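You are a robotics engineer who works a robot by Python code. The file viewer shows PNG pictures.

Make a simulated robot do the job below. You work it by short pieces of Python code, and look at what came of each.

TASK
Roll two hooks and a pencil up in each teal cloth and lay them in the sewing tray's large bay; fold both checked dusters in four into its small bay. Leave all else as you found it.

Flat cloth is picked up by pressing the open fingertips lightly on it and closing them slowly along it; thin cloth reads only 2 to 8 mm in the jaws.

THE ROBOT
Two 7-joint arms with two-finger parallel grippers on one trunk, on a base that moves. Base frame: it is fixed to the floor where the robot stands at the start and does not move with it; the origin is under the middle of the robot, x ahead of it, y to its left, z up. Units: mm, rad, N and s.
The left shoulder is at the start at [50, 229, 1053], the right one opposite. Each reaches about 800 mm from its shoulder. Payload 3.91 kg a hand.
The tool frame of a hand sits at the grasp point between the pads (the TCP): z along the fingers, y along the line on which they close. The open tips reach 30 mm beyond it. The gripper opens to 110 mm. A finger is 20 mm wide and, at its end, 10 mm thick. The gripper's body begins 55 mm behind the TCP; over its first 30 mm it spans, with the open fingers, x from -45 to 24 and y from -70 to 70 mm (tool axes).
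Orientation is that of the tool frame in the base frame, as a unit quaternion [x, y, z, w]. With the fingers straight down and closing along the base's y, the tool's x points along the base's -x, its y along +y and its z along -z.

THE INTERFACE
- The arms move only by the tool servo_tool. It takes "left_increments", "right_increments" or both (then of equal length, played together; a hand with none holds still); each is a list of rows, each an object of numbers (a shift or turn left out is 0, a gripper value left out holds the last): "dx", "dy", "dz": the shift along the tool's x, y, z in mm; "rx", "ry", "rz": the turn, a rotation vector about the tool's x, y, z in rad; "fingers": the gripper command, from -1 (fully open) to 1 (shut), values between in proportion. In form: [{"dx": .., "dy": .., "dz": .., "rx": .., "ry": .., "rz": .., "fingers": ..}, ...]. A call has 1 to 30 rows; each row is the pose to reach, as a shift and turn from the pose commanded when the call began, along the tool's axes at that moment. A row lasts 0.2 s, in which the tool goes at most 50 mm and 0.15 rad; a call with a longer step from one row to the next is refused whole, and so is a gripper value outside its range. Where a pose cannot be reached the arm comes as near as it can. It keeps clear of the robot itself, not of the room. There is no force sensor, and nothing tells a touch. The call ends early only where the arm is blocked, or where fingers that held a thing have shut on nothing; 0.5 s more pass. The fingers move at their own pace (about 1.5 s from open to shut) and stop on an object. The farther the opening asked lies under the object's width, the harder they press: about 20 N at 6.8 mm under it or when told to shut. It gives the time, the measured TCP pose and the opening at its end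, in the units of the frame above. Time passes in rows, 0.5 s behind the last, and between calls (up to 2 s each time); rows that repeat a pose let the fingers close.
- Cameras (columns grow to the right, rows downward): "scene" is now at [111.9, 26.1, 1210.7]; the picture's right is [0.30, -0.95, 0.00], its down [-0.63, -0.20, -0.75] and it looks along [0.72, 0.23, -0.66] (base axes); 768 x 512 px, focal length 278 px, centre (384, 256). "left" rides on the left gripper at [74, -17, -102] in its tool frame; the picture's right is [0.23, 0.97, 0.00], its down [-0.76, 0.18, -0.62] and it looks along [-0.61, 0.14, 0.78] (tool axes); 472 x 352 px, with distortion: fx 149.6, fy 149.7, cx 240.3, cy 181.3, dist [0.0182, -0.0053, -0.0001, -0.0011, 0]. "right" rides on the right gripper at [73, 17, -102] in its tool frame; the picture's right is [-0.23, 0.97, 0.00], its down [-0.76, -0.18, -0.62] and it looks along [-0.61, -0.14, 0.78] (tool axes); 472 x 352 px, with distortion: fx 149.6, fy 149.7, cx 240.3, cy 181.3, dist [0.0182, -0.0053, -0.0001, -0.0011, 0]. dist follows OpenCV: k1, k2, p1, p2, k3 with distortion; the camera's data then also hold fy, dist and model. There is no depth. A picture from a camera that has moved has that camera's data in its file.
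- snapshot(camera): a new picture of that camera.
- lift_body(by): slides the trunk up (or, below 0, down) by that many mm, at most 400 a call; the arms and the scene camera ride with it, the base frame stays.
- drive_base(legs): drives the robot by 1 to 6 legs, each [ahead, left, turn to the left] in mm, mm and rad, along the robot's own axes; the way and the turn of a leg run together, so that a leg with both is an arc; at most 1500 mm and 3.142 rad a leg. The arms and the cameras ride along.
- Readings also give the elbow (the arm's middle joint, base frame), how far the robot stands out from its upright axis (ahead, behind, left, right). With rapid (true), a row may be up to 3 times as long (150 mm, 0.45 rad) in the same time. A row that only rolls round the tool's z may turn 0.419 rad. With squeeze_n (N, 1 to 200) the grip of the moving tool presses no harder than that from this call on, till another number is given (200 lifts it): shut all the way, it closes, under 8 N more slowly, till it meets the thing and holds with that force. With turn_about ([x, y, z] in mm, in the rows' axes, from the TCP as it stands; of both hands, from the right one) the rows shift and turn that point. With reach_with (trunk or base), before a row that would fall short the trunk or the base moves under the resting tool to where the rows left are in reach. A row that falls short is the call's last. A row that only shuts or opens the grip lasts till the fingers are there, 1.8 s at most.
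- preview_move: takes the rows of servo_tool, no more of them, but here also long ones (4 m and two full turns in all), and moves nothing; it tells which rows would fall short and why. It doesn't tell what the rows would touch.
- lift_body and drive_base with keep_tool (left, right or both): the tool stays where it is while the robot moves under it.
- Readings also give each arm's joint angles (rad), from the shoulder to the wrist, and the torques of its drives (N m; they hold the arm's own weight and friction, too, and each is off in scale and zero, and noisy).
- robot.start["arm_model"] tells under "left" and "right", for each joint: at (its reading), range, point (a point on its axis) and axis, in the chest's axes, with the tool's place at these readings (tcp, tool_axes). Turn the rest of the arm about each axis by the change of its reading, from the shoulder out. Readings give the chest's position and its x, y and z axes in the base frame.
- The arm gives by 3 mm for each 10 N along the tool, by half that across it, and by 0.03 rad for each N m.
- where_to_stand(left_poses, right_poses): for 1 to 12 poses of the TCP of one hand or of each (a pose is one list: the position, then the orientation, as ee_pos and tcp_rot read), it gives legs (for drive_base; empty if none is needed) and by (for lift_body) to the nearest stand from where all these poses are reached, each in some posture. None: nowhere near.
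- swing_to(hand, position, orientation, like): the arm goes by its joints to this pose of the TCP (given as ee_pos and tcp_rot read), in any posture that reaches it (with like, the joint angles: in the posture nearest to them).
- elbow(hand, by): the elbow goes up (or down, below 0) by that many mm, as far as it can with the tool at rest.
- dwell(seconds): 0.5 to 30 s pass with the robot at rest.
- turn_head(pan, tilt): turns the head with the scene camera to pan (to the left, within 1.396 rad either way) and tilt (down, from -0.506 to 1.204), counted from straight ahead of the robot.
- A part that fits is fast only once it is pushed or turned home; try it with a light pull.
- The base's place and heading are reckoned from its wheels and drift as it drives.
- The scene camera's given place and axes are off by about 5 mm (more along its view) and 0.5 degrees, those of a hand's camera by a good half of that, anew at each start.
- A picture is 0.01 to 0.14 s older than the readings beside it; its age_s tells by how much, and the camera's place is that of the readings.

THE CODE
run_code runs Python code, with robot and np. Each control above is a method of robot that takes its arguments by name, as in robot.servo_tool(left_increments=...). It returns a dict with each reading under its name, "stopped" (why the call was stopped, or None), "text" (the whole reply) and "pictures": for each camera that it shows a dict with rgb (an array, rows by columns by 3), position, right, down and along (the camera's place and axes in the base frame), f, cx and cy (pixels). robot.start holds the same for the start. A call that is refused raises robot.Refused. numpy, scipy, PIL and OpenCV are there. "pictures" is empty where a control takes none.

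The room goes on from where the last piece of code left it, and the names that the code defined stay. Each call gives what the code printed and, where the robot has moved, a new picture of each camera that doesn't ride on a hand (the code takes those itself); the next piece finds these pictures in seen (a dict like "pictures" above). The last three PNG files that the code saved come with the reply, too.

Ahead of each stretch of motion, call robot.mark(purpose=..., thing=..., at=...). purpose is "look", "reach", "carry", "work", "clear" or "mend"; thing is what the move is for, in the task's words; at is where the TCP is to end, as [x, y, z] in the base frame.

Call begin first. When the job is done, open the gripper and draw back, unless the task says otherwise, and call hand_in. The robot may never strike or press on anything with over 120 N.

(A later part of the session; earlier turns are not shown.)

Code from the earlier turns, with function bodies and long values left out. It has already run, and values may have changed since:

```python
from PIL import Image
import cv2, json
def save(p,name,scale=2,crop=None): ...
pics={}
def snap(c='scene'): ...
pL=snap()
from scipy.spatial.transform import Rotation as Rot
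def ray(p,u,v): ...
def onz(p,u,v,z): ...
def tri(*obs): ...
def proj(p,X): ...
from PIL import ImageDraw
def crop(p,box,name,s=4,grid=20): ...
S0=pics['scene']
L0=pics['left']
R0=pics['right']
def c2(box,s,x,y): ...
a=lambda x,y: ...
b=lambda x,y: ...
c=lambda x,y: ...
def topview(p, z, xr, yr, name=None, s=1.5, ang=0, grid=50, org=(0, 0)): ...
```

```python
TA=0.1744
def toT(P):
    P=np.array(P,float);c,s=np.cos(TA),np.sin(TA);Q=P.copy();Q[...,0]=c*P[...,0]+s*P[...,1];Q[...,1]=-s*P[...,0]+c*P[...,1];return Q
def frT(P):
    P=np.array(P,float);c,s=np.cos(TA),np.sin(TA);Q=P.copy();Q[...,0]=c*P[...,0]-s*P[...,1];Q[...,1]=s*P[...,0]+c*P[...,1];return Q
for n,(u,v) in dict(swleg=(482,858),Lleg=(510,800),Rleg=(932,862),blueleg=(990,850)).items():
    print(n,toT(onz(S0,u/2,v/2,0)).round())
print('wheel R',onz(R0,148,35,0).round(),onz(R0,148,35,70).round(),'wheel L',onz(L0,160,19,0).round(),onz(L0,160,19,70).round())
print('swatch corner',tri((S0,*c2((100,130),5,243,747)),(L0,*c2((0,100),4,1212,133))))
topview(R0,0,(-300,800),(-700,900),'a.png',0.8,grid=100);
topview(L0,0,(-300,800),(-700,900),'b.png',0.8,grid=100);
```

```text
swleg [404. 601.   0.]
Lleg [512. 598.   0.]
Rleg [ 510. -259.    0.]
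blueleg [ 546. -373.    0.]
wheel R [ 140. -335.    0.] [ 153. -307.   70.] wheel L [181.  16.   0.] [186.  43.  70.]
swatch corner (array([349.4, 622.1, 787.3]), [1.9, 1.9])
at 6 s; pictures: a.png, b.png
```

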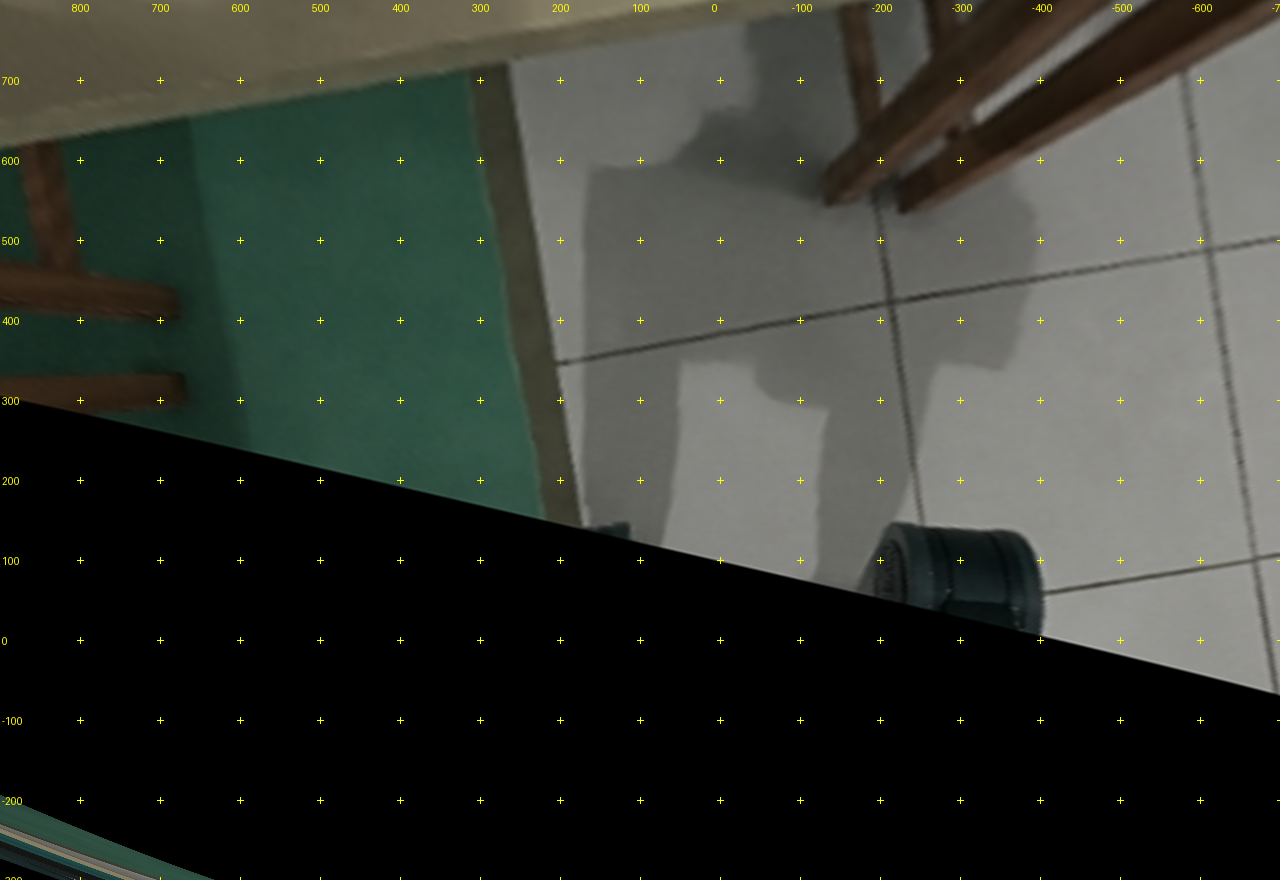

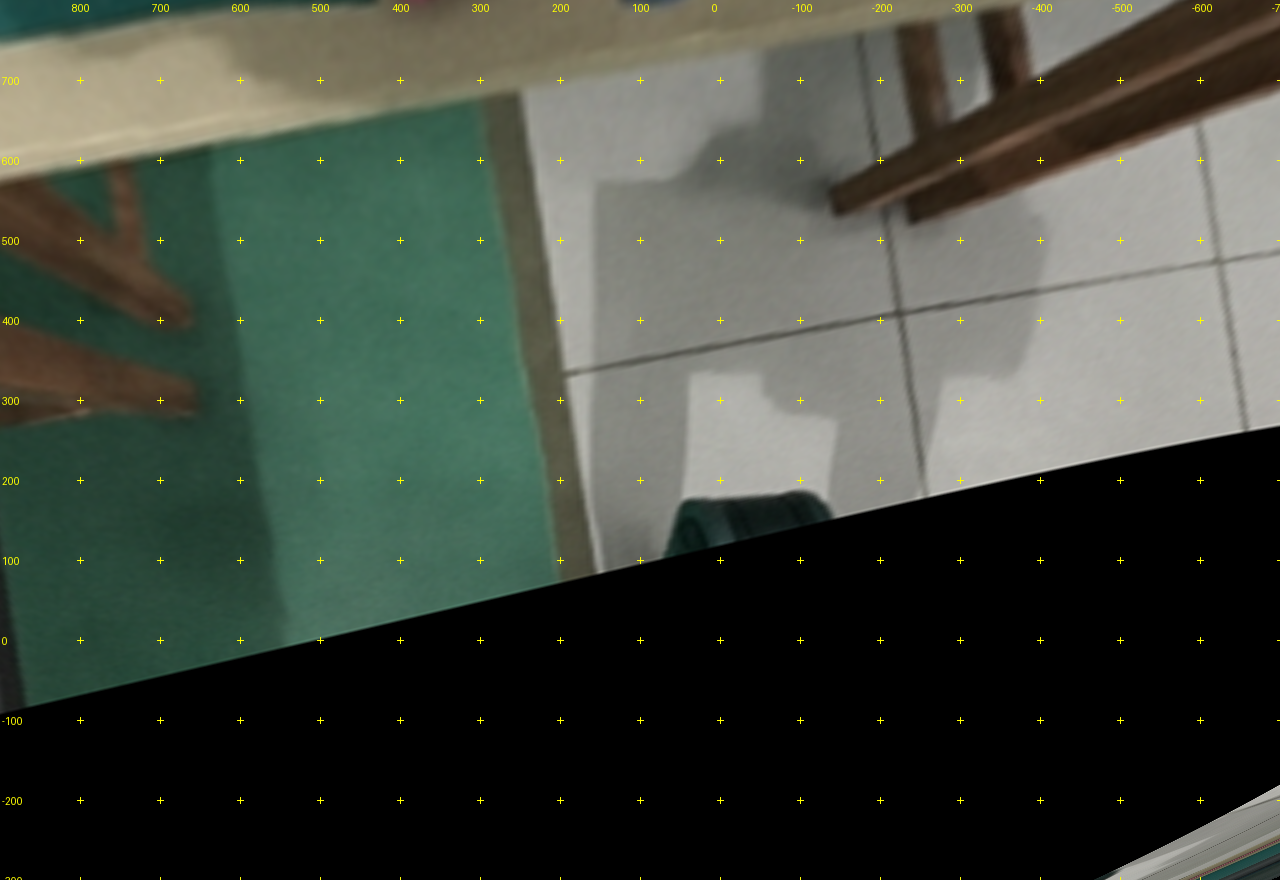

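```python
from scipy.spatial.transform import Slerp
AM=robot.start['arm_model']
ST={'r':robot.start}
CMD={}
def meas(h,r=None):
    r=r or ST['r']; return np.array(r[h+'_ee_pos'],float),Rot.from_quat(r[h+'_tcp_rot'])
def sync(h=None):
    for k in ([h] if h else ['left','right']): CMD[k]=meas(k)
sync(); GR={'left':110.,'right':110.}
def fk(h,q):
    m=AM[h];R=np.eye(3);t=np.zeros(3);pts=[];axs=[]
    for i in range(7):
        p=R@np.array(m['point'][i])+t;a=R@np.array(m['axis'][i]);a/=np.linalg.norm(a);pts.append(p);axs.append(a)
        Ri=Rot.from_rotvec(a*(q[i]-m['at'][i])).as_matrix();R=Ri@R;t=Ri@(t-p)+p
    return R@np.array(m['tcp'])+t,R@np.array(m['tool_axes']).T,np.array(pts),np.array(axs)
def ik(h,P,R,q0,chest,head,it=150):
    Rc=Rot.from_euler('z',head).as_matrix();P=Rc.T@(np.array(P)-chest);R=Rc.T@R.as_matrix()
    q=np.array(q0,float);rg=np.array(AM[h]['range'])
    for _ in range(it):
        p,r,pts,axs=fk(h,q);e=np.r_[(P-p)/300,Rot.from_matrix(R@r.T).as_rotvec()]
        if np.linalg.norm(e)<1e-4:break
        J=np.r_[np.cross(axs,p-pts).T/300,axs.T]
        dq=J.T@np.linalg.solve(J@J.T+1e-3*np.eye(6),e);dq*=min(1,.2/np.abs(dq).max())
        q=np.clip(q+dq,rg[:,0]+.03,rg[:,1]-.03)
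    return q,np.linalg.norm(e[:3])*300,np.linalg.norm(e[3:]),Rc@pts[3]+chest
def ori(yaw,fwd=0,side=0,A=None):
    # hand down, tool x at angle yaw (deg) in table frame; fwd>0: fingers point away (+x'); side>0: fingers point to +y'
    A=TA if A is None else A
    y=np.radians(yaw);x=np.array([np.cos(y),np.sin(y),0]);z=np.array([0,0,-1.])
    R=Rot.from_matrix(np.c_[x,np.cross(z,x),z])
    return Rot.from_euler('z',A)*Rot.from_euler('y',-fwd,degrees=True)*Rot.from_euler('x',side,degrees=True)*R
def tcp_from_tip(tip,R): return np.array(tip,float)-30*R.as_matrix()[:,2]
def status(r=None):
    r=r or ST['r']
    for h in ['left','right']:
        p,R=meas(h,r);tip=p+30*R.as_matrix()[:,2]
        print(h,'tipT',toT(tip).round(1),'w',r[h+'_grip_width'],'err',toT(p-CMD[h][0]).round(1),round((R*CMD[h][1].inv()).magnitude(),3),'q',np.round(r[h+'_joint angles'],2),'tq',r[h+'_joint torques'])
    print('t',r['t'],'stopped',r['stopped'],'base',r['robot x, y, heading'],'chest',r['chest position'],'out',r['stands out'])
def torows(h,poses):
    p0,R0=CMD[h];rows=[]
    for p,R,w in poses:
        d=R0.inv().apply(np.array(p)-p0);rv=(R0.inv()*R).as_rotvec()
        row=dict(dx=d[0],dy=d[1],dz=d[2],rx=rv[0],ry=rv[1],rz=rv[2])
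        if w is not None: row['fingers']=float(np.clip(1-w/55,-1,1))
        rows.append({k:float(v) for k,v in row.items()})
    return rows
def play(left=None,right=None,preview=False,**kw):
    P={h:list(v) for h,v in (('left',left),('right',right)) if v}
    n=max(len(v) for v in P.values())
    for v in P.values(): v+= [v[-1]]*(n-len(v))
    if preview:
        idx=np.unique(np.linspace(0,n-1,min(n,30)).round().astype(int))
        r=robot.preview_move(**{h+'_increments':torows(h,[v[i] for i in idx]) for h,v in P.items()});print(r['text']);return r
    for i in range(0,n,30):
        r=robot.servo_tool(**{h+'_increments':torows(h,v[i:i+30]) for h,v in P.items()},**kw);ST['r']=r
        for h,v in P.items():
            l=v[i:i+30][-1];CMD[h]=(np.array(l[0],float),l[1])
            if l[2] is not None: GR[h]=l[2]
        if r['stopped']:
            print('STOPPED',r['stopped']);print(r['text']);sync();break
    return r
def ease(n,a=.3):
    t=np.linspace(0,1,400);v=np.minimum(1,np.minimum(t/a+.15,(1-t)/a+.15));s=np.cumsum(v);s=(s-s[0])/(s[-1]-s[0])
    return np.interp(np.arange(1,n+1)/n,t,s)
def bez(pts,m=200):
    pts=np.array(pts,float);t=np.linspace(0,1,m)[:,None,None];Q=np.repeat(pts[None],m,0)
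    while Q.shape[1]>1: Q=Q[:,:-1]*(1-t)+Q[:,1:]*t
    return Q[:,0]
def tipof(h):
    p,R=CMD[h];return toT(p+30*R.as_matrix()[:,2])
def path(h,ctrl,R1=None,w=None,v=40,n=None,rspan=(0,1),start=None,rv=None,wspan=None,poly=False):
    # fingertip path (table frame) from the commanded pose over Bezier control points
    if start is None: t0,R0,w0=tipof(h),CMD[h][1],GR[h]
    else: R0=start[1];t0=toT(start[0]+30*R0.as_matrix()[:,2]);w0=start[2]
    R1=R0 if R1 is None else R1
    C=np.array([t0]+[np.array(c,float) for c in ctrl]);C=C if poly else bez(C)
    L=np.r_[0,np.cumsum(np.linalg.norm(np.diff(C,axis=0),axis=1)+1e-9)]
    rvec=(R1*R0.inv()).as_rotvec() if rv is None else np.array(rv)
    def gen(n):
        out=[]
        for s in ease(n):
            tip=np.array([np.interp(s*L[-1],L,C[:,k]) for k in range(3)])
            u=np.clip((s-rspan[0])/(rspan[1]-rspan[0]),0,1);R=Rot.from_rotvec(rvec*u)*R0
            ww=w0 if w is None else (w if wspan is None else w0+(w-w0)*np.clip((s-wspan[0])/(wspan[1]-wspan[0]),0,1))
            out.append((tcp_from_tip(frT(tip),R),R,ww))
        return out
    if n: return gen(n)
    for n in range(1,120):
        o=gen(n);pp=[tcp_from_tip(frT(t0),R0)]+[a[0] for a in o];rr=[R0]+[a[1] for a in o]
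        if max(np.linalg.norm(np.diff(pp,axis=0),axis=1))<=v and max((rr[i+1]*rr[i].inv()).magnitude() for i in range(n))<=.145: return o
def drive_to(xT,yT,head,**kw):
    x,y,th=ST['r']['robot x, y, heading'];g=frT([xT,yT]);d=Rot.from_euler('z',-th).apply([g[0]-x,g[1]-y,0])[:2];a=(head+TA-th+np.pi)%(2*np.pi)-np.pi
    if abs(a)>1e-4:
        V=np.array([[np.sin(a),-(1-np.cos(a))],[1-np.cos(a),np.sin(a)]])/a;d=np.linalg.solve(V,d)
    r=robot.drive_base(legs=[[float(d[0]),float(d[1]),float(a)]],**kw);ST['r']=r;sync();return r
ch=np.r_[frT([215,-60]),1152]
ql=robot.start['left_joint angles'];qr=robot.start['right_joint angles']
for nm,t,R in [('red',(740,230,791),ori(90)),('yel',(795,120,791),ori(90)),('white',(570,120,791),ori(184)),('place',(565,-127,793),ori(90)),('near',(510,-50,791),ori(90,0,-15)),('far',(750,-50,791),ori(90,0,-15))]:
    q,e,er,el=ik('left',tcp_from_tip(frT(t),R),R,ql,ch,TA);print(nm,q.round(2),round(e,1),round(er,3),toT(el).round())
qr2=list(qr);qr2[6]=2
for nm,t,R in [('near',(510,-205,791),ori(-90,0,15)),('far',(750,-205,791),ori(-90,0,15))]:
    q,e,er,el=ik('right',tcp_from_tip(frT(t),R),R,[.6,1.2,-.5,1.6,-1.2,1.7,2],ch,TA);print(nm,q.round(2),round(e,1),round(er,3),toT(el).round())
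```

```text
red [-1.12  2.54  0.49  1.39  2.18 -0.77 -1.11] 79.5 0.167 [ 507.  338. 1249.]
yel [-1.12  2.54  0.7   1.25  2.13 -0.88 -0.95] 186.8 0.382 [ 508.  335. 1252.]
white [-1.12  2.54  0.59  2.1   1.46 -0.74  1.52] 40.6 0.106 [ 507.  336. 1250.]
place [-1.12  2.54  1.03  1.99  1.49 -0.94  0.34] 254.3 0.64 [ 508.  332. 1257.]
near [-1.12  2.54  0.83  2.24  1.12 -0.65  0.5 ] 151.1 0.386 [ 508.  333. 1254.]
far [-1.12  2.54  0.83  1.46  2.12 -0.65 -0.7 ] 237.1 0.47 [ 508.  333. 1254.]
near [ 0.44  0.9  -0.91  2.29 -2.13  1.48  2.68] 0.0 0.0 [ 363. -522.  971.]
far [ 0.91  0.49 -0.94  1.31 -1.98  1.51  2.18] 0.0 0.0 [ 494. -420.  989.]
at 6 s; pictures: none, as the robot has not moved
```

```python
robot.mark(purpose='reach',thing='red hook',at=frT([740,230,900]).round().tolist())
r=robot.lift_body(by=90);ST['r']=r;sync()
r=drive_to(215,-60,0);status()
r=robot.turn_head(pan=0.1,tilt=0.85);ST['r']=r
S1=snap();L1=snap('left');R1=snap('right')
save(L1,'a.png');save(R1,'b.png')
topview(S1,790,(400,1150),(-350,700),'c.png',1.4,ang=TA);
```

```text
left tipT [ 557.9  411.2 1084.3] w 110.0 err [0. 0. 0.] 0.0 q [ 0.26  1.98 -0.06  1.82  2.01 -1.68  0.2 ] tq [6.4, 12.11, 5.98, -3.65, 0.05, -0.07, 0.02]
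right tipT [ 641.3   14.6 1018.4] w 110.0 err [0. 0. 0.] 0.0 q [ 1.65  0.02 -1.35  1.47 -1.52  1.79 -1.68] tq [13.91, -1.04, 6.36, 0.13, 0.05, 0.36, 0.06]
t 8.8 stopped None base [237.1, -22.3, 0.18] chest [237.8, -21.3, 1142.8] out [460.0, 300.0, 580.0, 300.0]
at 11 s; pictures: scene, a.png, b.png, c.png
```

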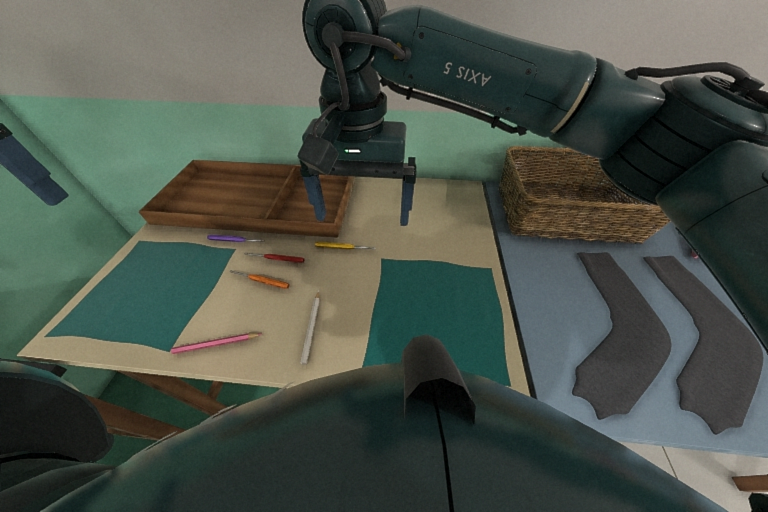

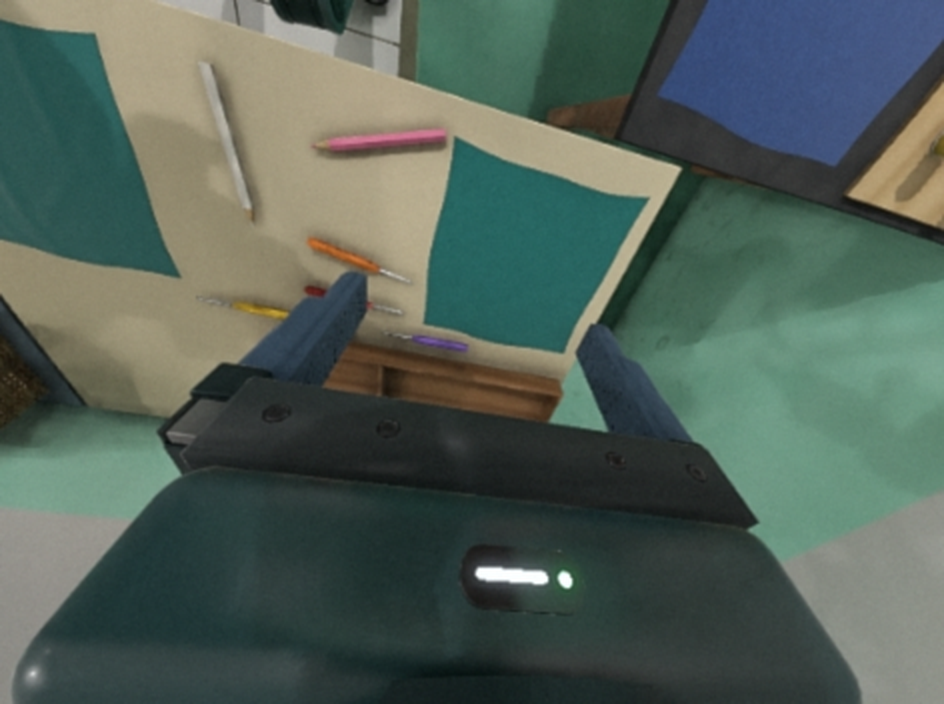

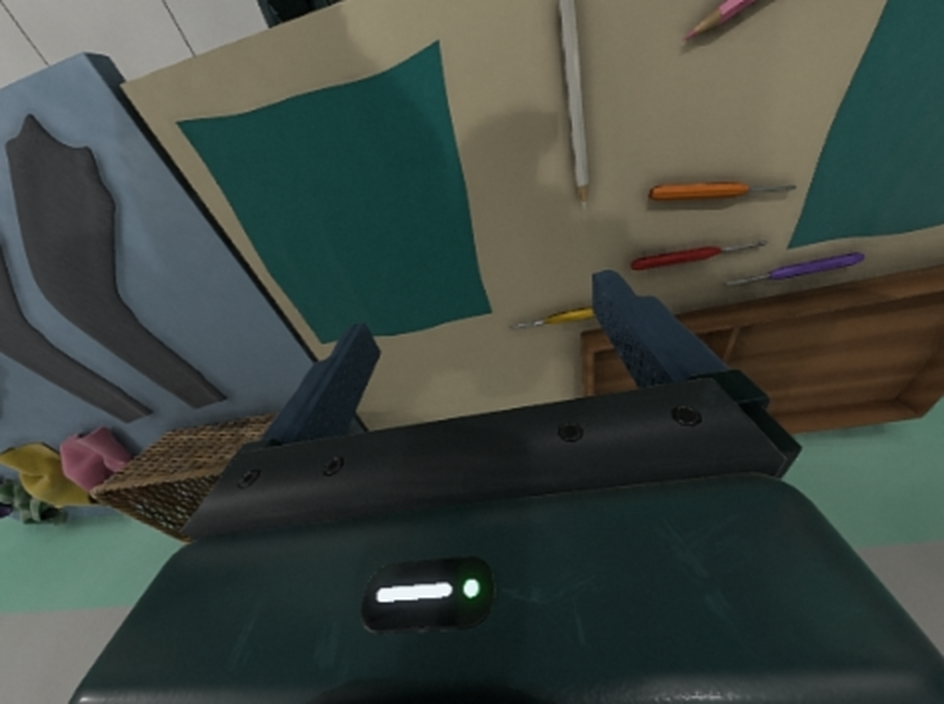

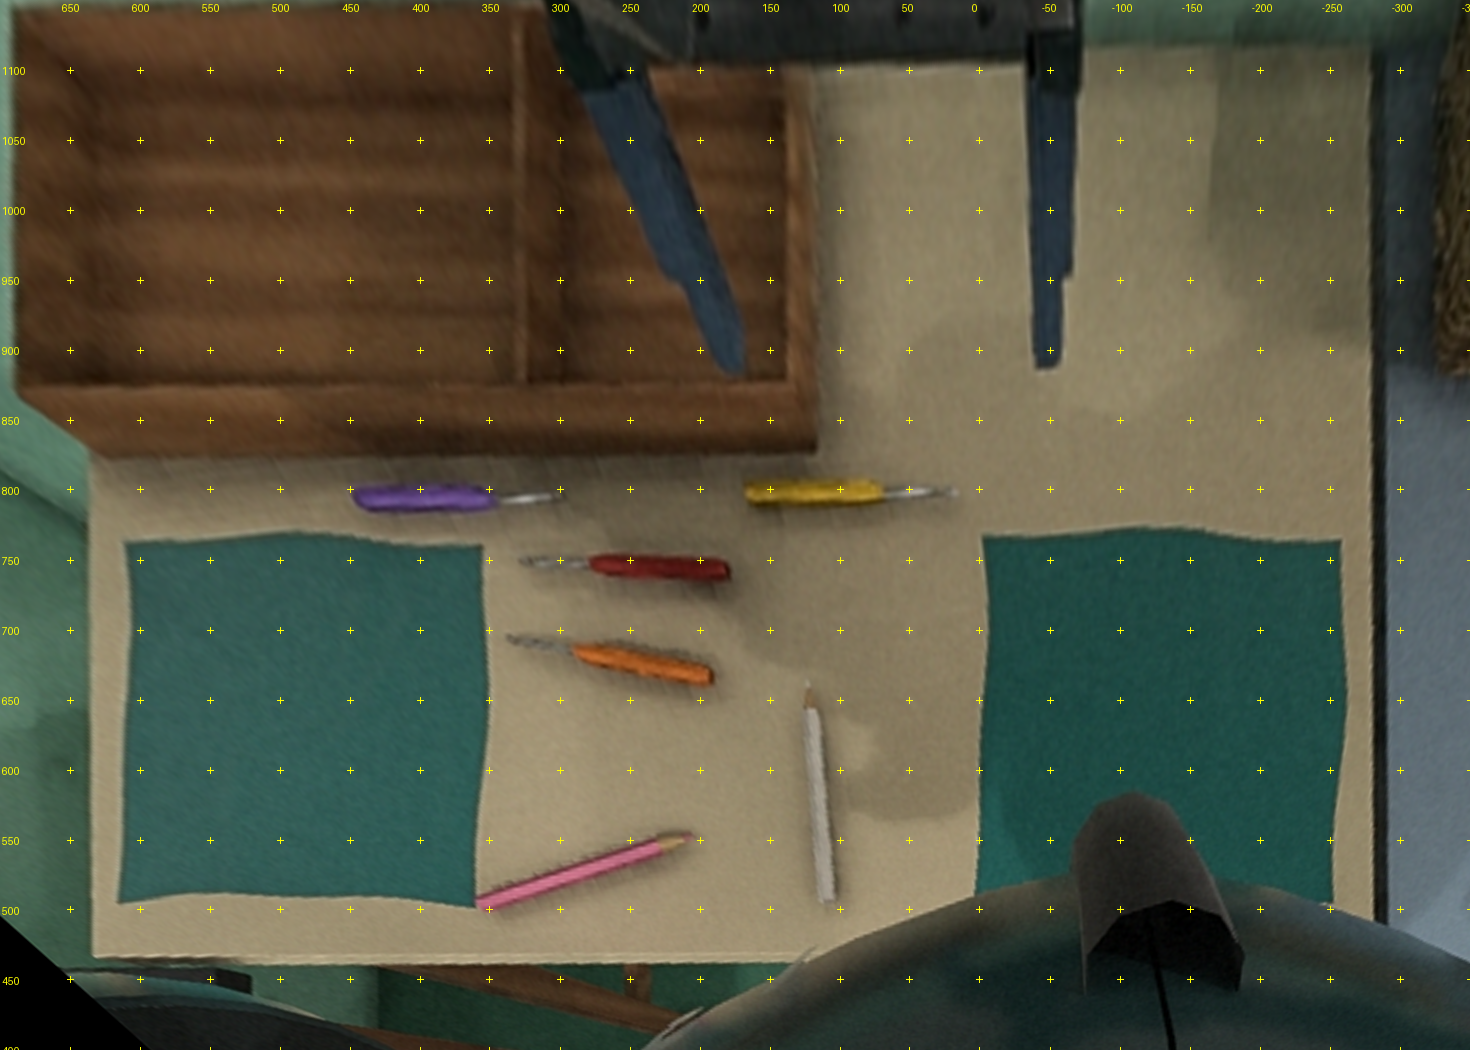

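```python
topview(R1,790,(430,900),(-300,480),'a.png',2,ang=TA);
topview(L1,790,(430,900),(-100,680),'b.png',2,ang=TA);
```

```text
at 11 s; pictures: a.png, b.png
```

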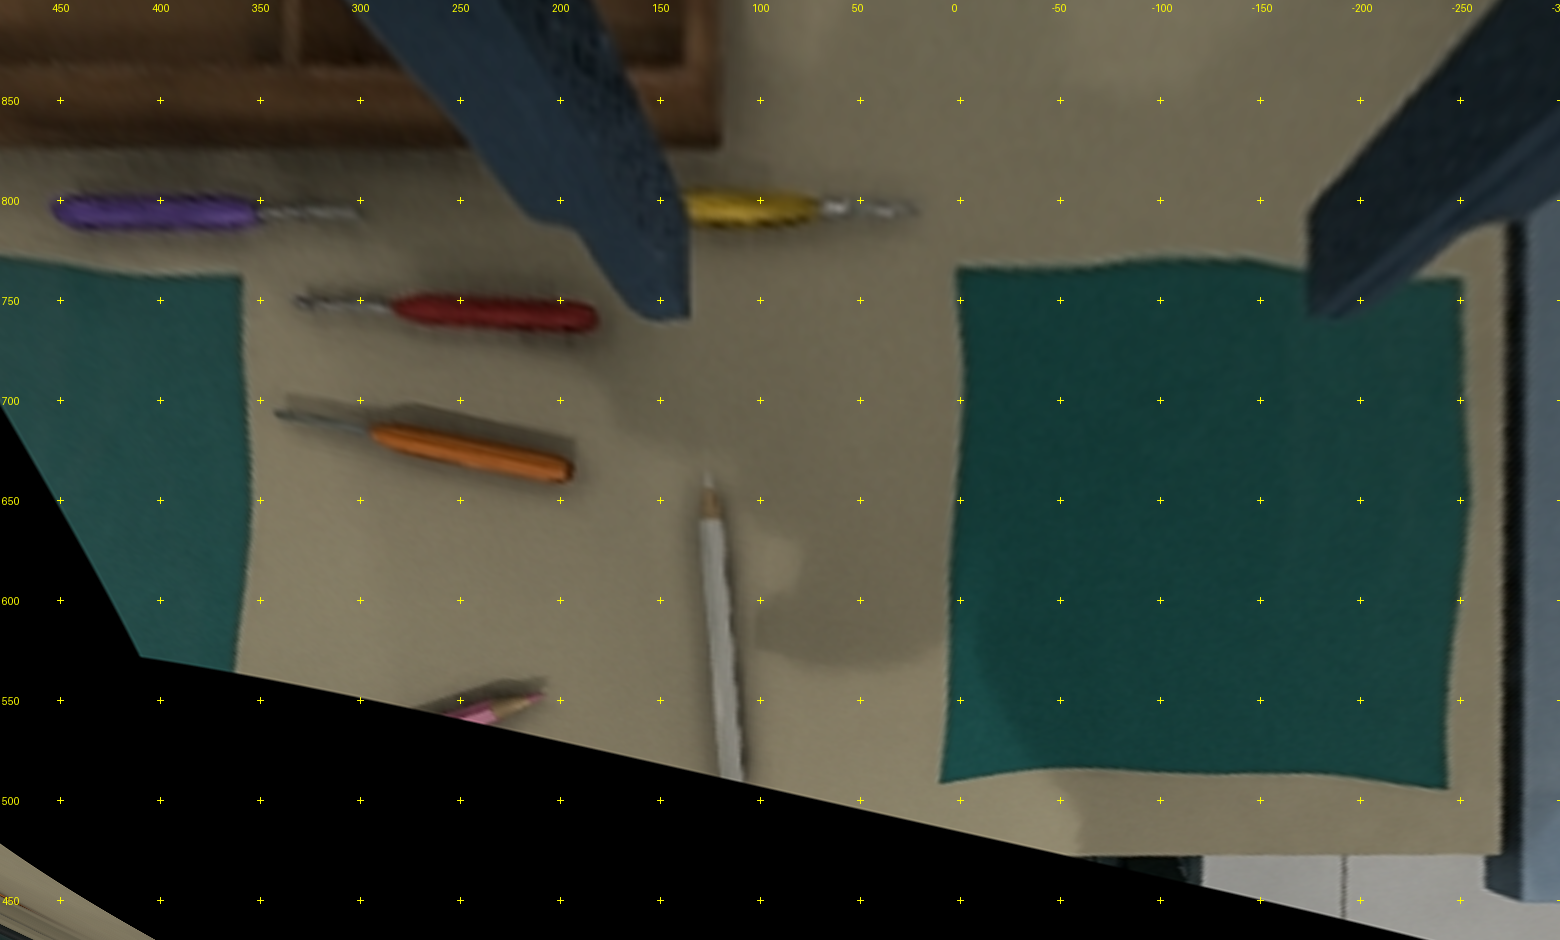

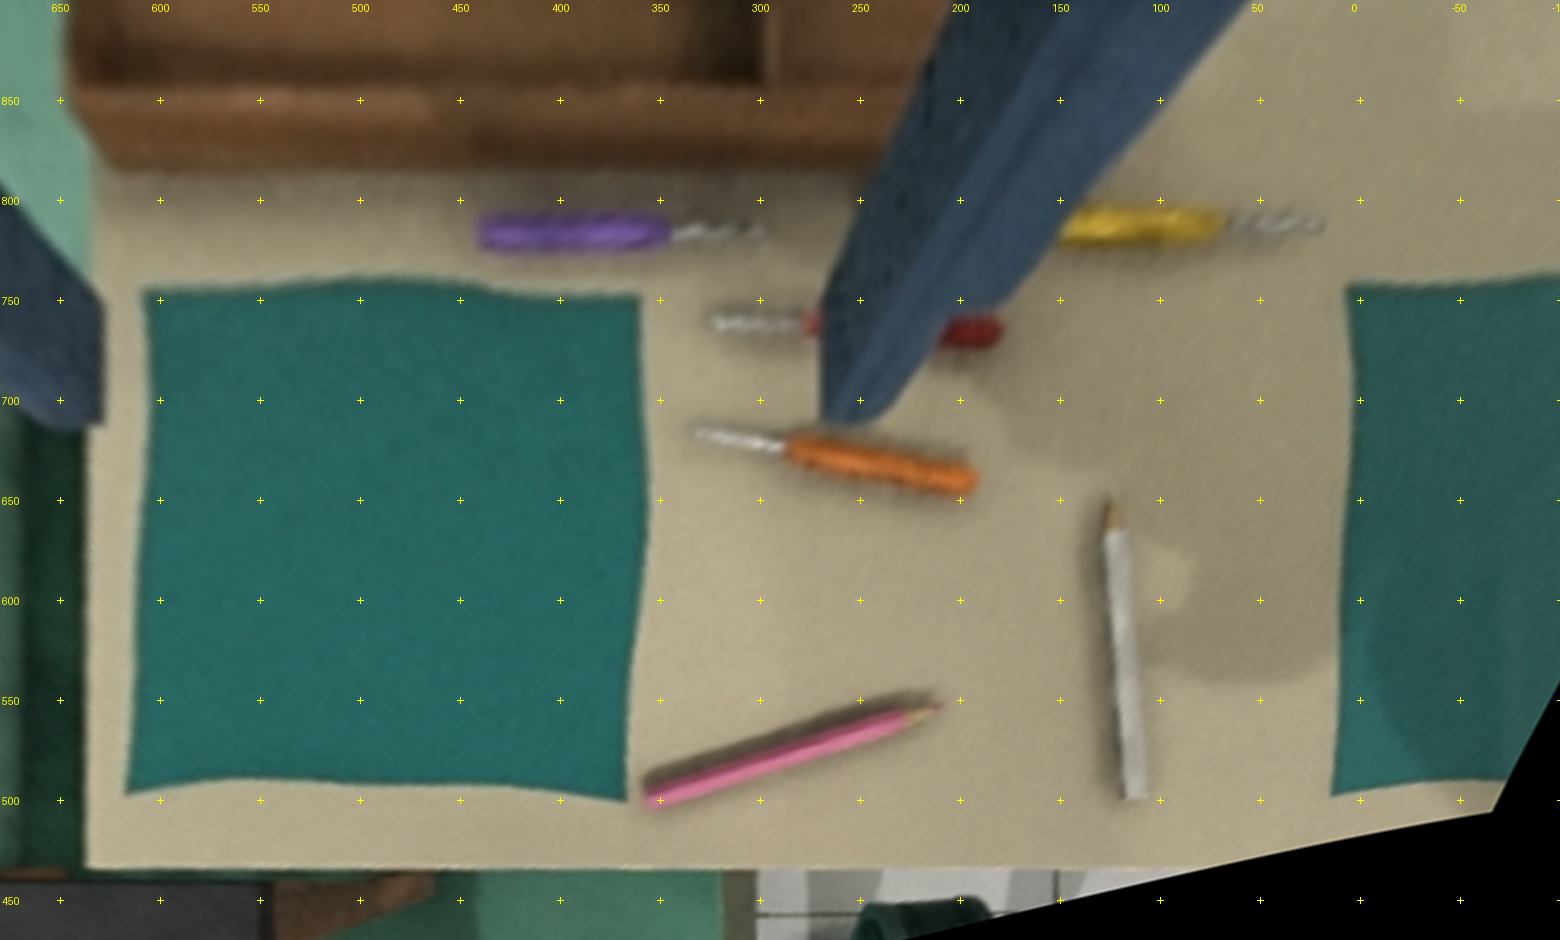

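```python
def chest(): return np.array(ST['r']['chest position']),ST['r']['robot x, y, heading'][2]
Rr=ori(-90);Pr=tcp_from_tip(frT([700,-235,930]),Rr)
for q0 in ([.9,.6,-1,1.4,1.2,-1.5,-1],[.9,1.0,-.6,1.4,1.5,-1.5,-1]):
    q,e,er,el=ik('right',Pr,Rr,q0,*chest());print(q.round(2),round(e,1),round(er,3),toT(el).round())
    qa=np.array(ST['r']['right_joint angles'])
    Rc=Rot.from_euler('z',chest()[1])
    print([toT(Rc.apply(fk('right',qa+(q-qa)*s)[0])+chest()[0]).round().tolist() for s in np.linspace(0,1,6)])
pl=path('left',[(700,300,1050),(792,112,930),(792,112,850)],ori(90),w=36)
print(len(pl));play(left=pl,preview=True);
```

```text
[ 1.15  0.62 -0.97  1.74  1.27 -1.95 -0.6 ] 0.0 0.0 [ 525. -455. 1045.]
[[640.0, 14.0, 1050.0], [591.0, 111.0, 1128.0], [682.0, 101.0, 1255.0], [834.0, -8.0, 1225.0], [847.0, -130.0, 1060.0], [700.0, -235.0, 960.0]]
[ 1.14  0.61 -0.96  1.74  1.26 -1.96 -0.61] 0.0 0.0 [ 525. -454. 1042.]
[[640.0, 14.0, 1050.0], [591.0, 112.0, 1129.0], [683.0, 101.0, 1257.0], [834.0, -9.0, 1226.0], [847.0, -130.0, 1060.0], [700.0, -235.0, 960.0]]
15
left hand would fall short: row 11, 12, 13, 14, 15 (row 11: joint 1, 2 at its end (1 is at the shoulder); short by 9.0 mm and 0.035 rad; another posture of the arm reaches the last pose; with reach_with the robot looks for a place from which the rows are in reach)
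at 11 s; pictures: scene
```

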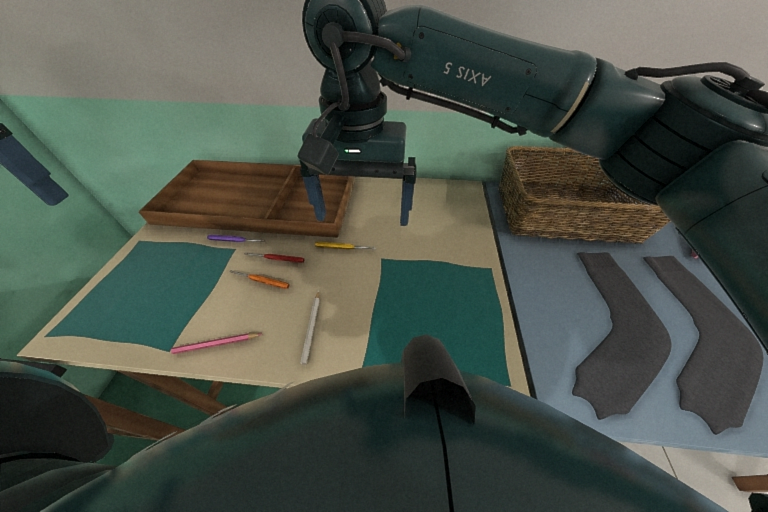

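```python
def swing(h,tip,R,like=None):
    P=tcp_from_tip(frT(tip),R);kw={}
    if like is not None:
        q,e,er,el=ik(h,P,R,like,*chest());print('like',q.round(2),round(e,1),toT(el).round());kw['like']=q.tolist()
    r=robot.swing_to(hand=h,position=P.tolist(),orientation=R.as_quat().tolist(),**kw);ST['r']=r;sync(h);return r
robot.mark(purpose='reach',thing='teal cloth',at=Pr.round().tolist())
try:
    swing('right',[700,-235,930],Rr,[1.15,.62,-.97,1.74,1.27,-1.95,-.6]);status()
except robot.Refused as e: print(e)
```

```text
like [ 1.15  0.62 -0.97  1.74  1.27 -1.95 -0.6 ] 0.0 [ 525. -456. 1045.]
left tipT [ 556.2  411.3 1085. ] w 110.0 err [-1.8  0.1  0.7] 0.004 q [ 0.27  1.97 -0.07  1.82  2.   -1.68  0.21] tq [6.61, 10.59, 5.83, -3.01, 0.0, 0.0, 0.07]
right tipT [ 700.  -235.   929.8] w 110.0 err [0. 0. 0.] 0.0 q [ 1.19  0.64 -1.04  1.74  1.31 -1.9  -0.59] tq [13.46, 0.34, 6.12, 1.52, -0.09, 0.43, 0.01]
t 16.3 stopped None base [237.3, -22.2, 0.18] chest [236.1, -21.6, 1143.7] out [540.0, 300.0, 580.0, 480.0]
at 16 s; pictures: scene
```

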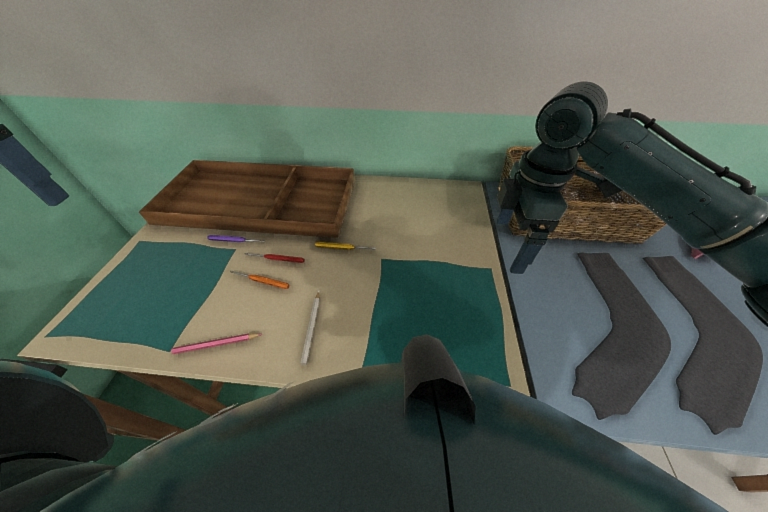

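```python
S2=snap();R2=snap('right')
robot.mark(purpose='reach',thing='yellow hook',at=frT([792,110,822]).round().tolist())
swing('left',[790,110,910],ori(90),[1.2,.5,-1,1.2,1.3,-1.7,-.9]);status()
L2=snap('left');save(L2,'a.png');save(R2,'b.png')
topview(L2,790,(600,950),(-50,400),'c.png',3,ang=TA);
```

```text
like [ 1.27  0.45 -1.1   1.26  1.2  -1.8  -0.86] 0.0 [ 554.  286. 1068.]
left tipT [790.2 110.  910.3] w 110.0 err [0. 0. 0.] 0.0 q [ 1.27  0.44 -1.09  1.26  1.19 -1.81 -0.87] tq [21.43, 0.52, 4.91, 3.38, -0.08, -0.1, 0.11]
right tipT [ 700.2 -235.6  930. ] w 110.0 err [ 0.2 -0.5  0.2] 0.0 q [ 1.19  0.64 -1.04  1.74  1.31 -1.9  -0.6 ] tq [13.57, 0.42, 6.28, 1.61, -0.09, 0.35, 0.01]
t 19.7 stopped None base [237.3, -22.2, 0.18] chest [236.1, -21.7, 1143.5] out [630.0, 300.0, 420.0, 480.0]
at 20 s; pictures: scene, a.png, b.png, c.png
```

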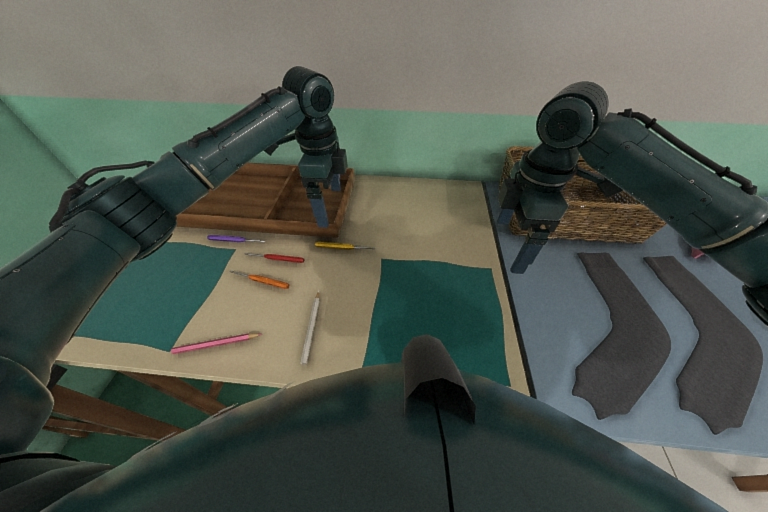

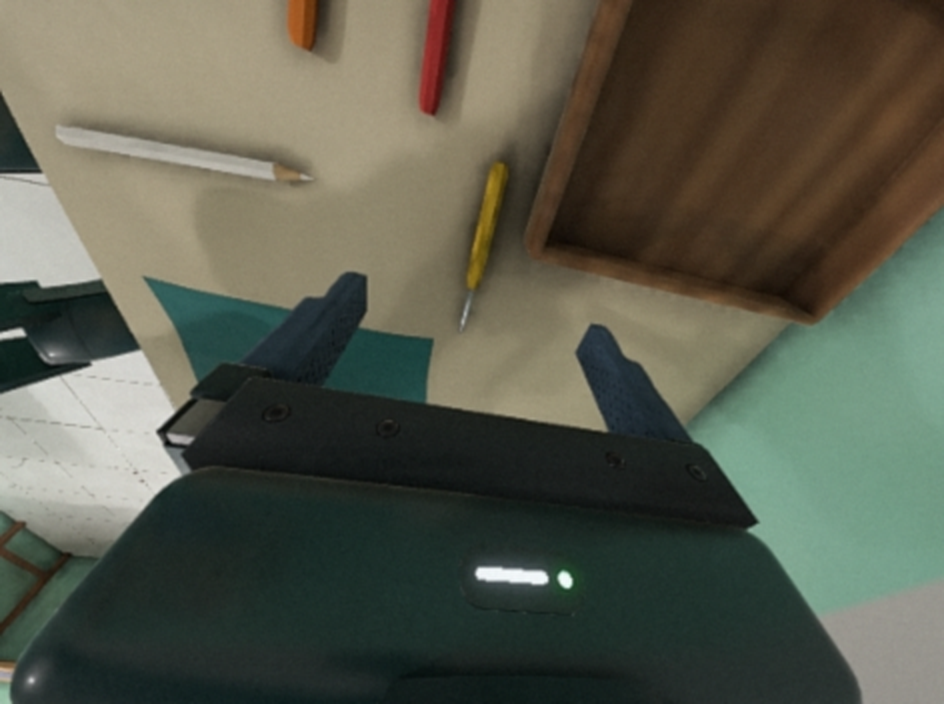

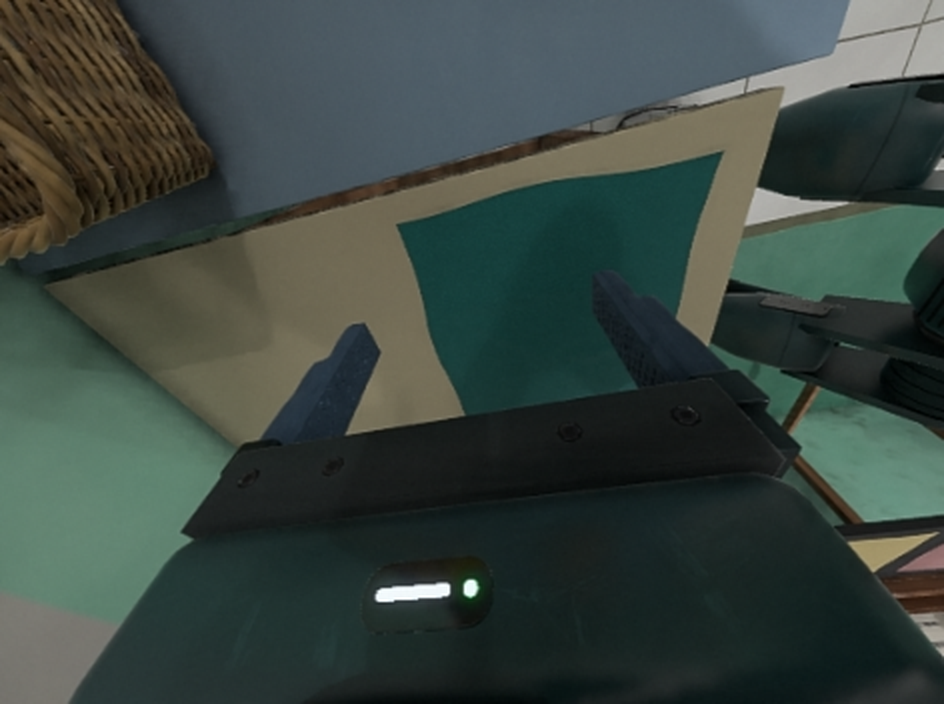

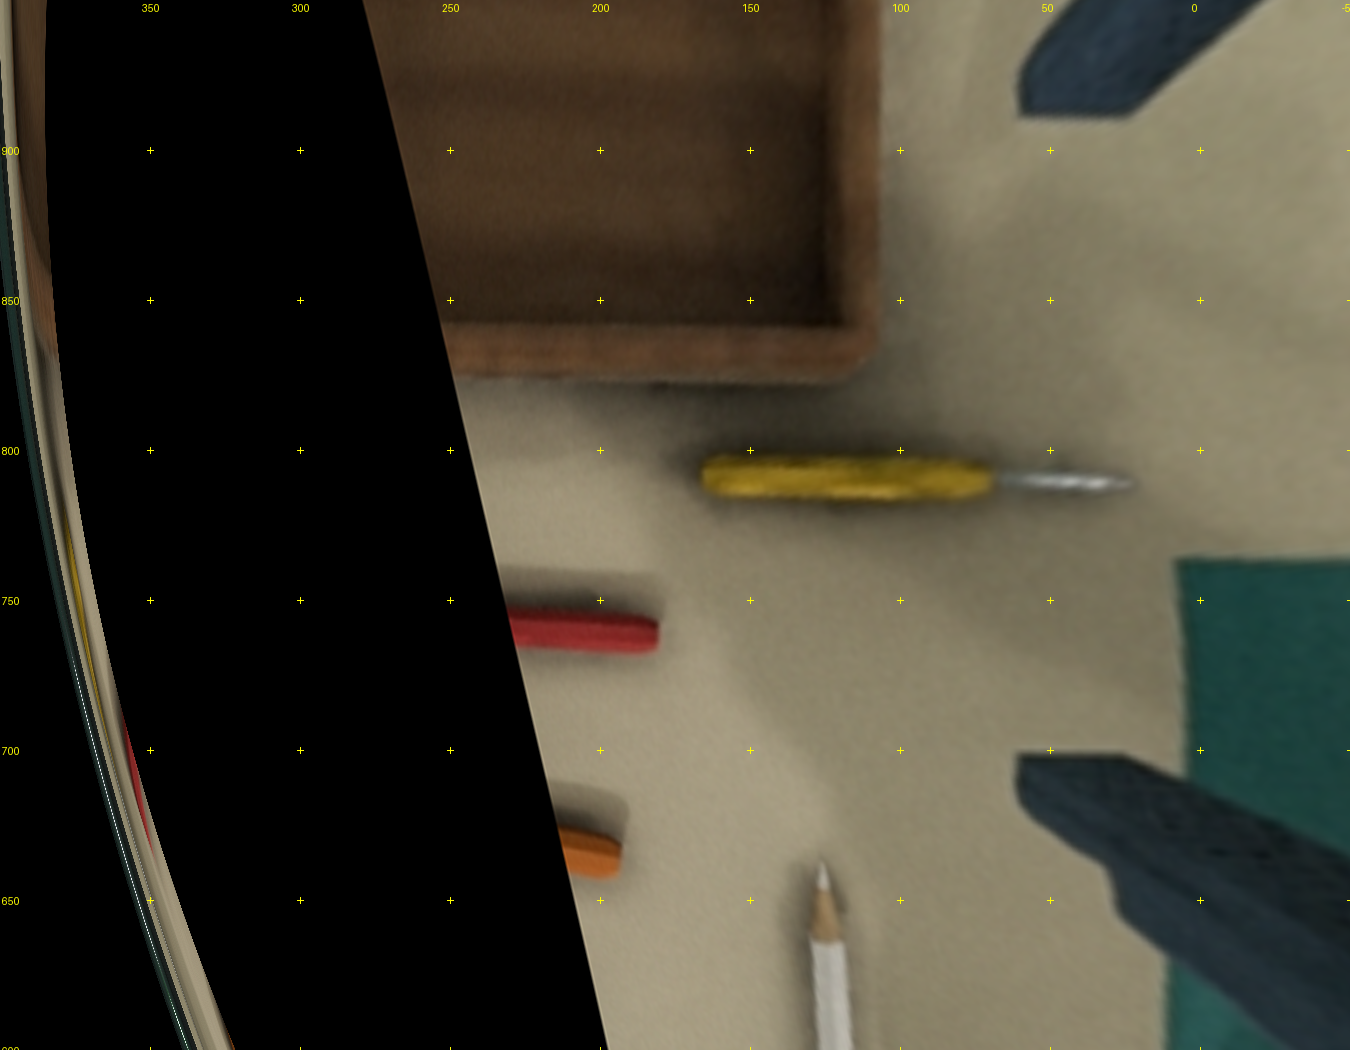

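```python
pl=path('left',[(790.5,108,822)],w=32,n=6);play(left=pl);status()
L3=snap('left')
def sheet(ims,name):
    I=[Image.open(i) if isinstance(i,str) else Image.fromarray(i) for i in ims];W=sum(i.width for i in I);H=max(i.height for i in I);O=Image.new('RGB',(W,H));x=0
    for i in I:O.paste(i,(x,0));x+=i.width
    O.save(name)
save(L3,'a.png')
# plane sweep between L2 and L3
def sweep(pa,pb,xr,yr,zs):
    out=[]
    for z in zs:
        A=cv2.cvtColor(topview(pa,z,xr,yr,None,2,TA),cv2.COLOR_RGB2GRAY).astype(np.float32);B=cv2.cvtColor(topview(pb,z,xr,yr,None,2,TA),cv2.COLOR_RGB2GRAY).astype(np.float32)
        hp=lambda I:cv2.GaussianBlur(I,(0,0),2)-cv2.GaussianBlur(I,(0,0),8)
        A,B=hp(A),hp(B);out.append(round(float((A*B).sum()/np.sqrt((A*A).sum()*(B*B).sum())),3))
    return dict(zip(zs,out))
print(sweep(L2,L3,(560,680),(100,150),list(range(786,806,2))))
print(sweep(L2,L3,(500,600),(-20,40),list(range(782,802,2))))
topview(L2,790,(480,850),(-50,230),'b1.png',2.5,ang=TA);topview(L3,790,(480,850),(-50,230),'b2.png',2.5,ang=TA);sheet(['b1.png','b2.png'],'b.png')
import os;os.remove('b1.png');os.remove('b2.png')
```

```text
left tipT [790.6 107.4 821.8] w 31.8 err [ 0.1 -0.4 -0.2] 0.009 q [ 1.14  0.43 -1.15  1.2   1.13 -1.63 -0.9 ] tq [20.56, 0.79, 4.99, 4.19, -0.03, 0.04, 0.11]
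right tipT [ 700.1 -235.6  930. ] w 110.0 err [ 0.1 -0.6  0.2] 0.003 q [ 1.19  0.65 -1.04  1.74  1.31 -1.9  -0.6 ] tq [13.72, 0.2, 6.03, 1.62, -0.04, 0.29, 0.09]
t 21.4 stopped None base [237.3, -22.2, 0.18] chest [236.1, -21.6, 1143.8] out [620.0, 300.0, 420.0, 480.0]
{786: 0.375, 788: 0.406, 790: 0.413, 792: 0.438, 794: 0.462, 796: 0.475, 798: 0.483, 800: 0.493, 802: 0.497, 804: 0.493}
{782: 0.499, 784: 0.57, 786: 0.563, 788: 0.48, 790: 0.357, 792: 0.225, 794: 0.109, 796: 0.02, 798: -0.041, 800: -0.075}
at 21 s; pictures: scene, a.png, b.png
```

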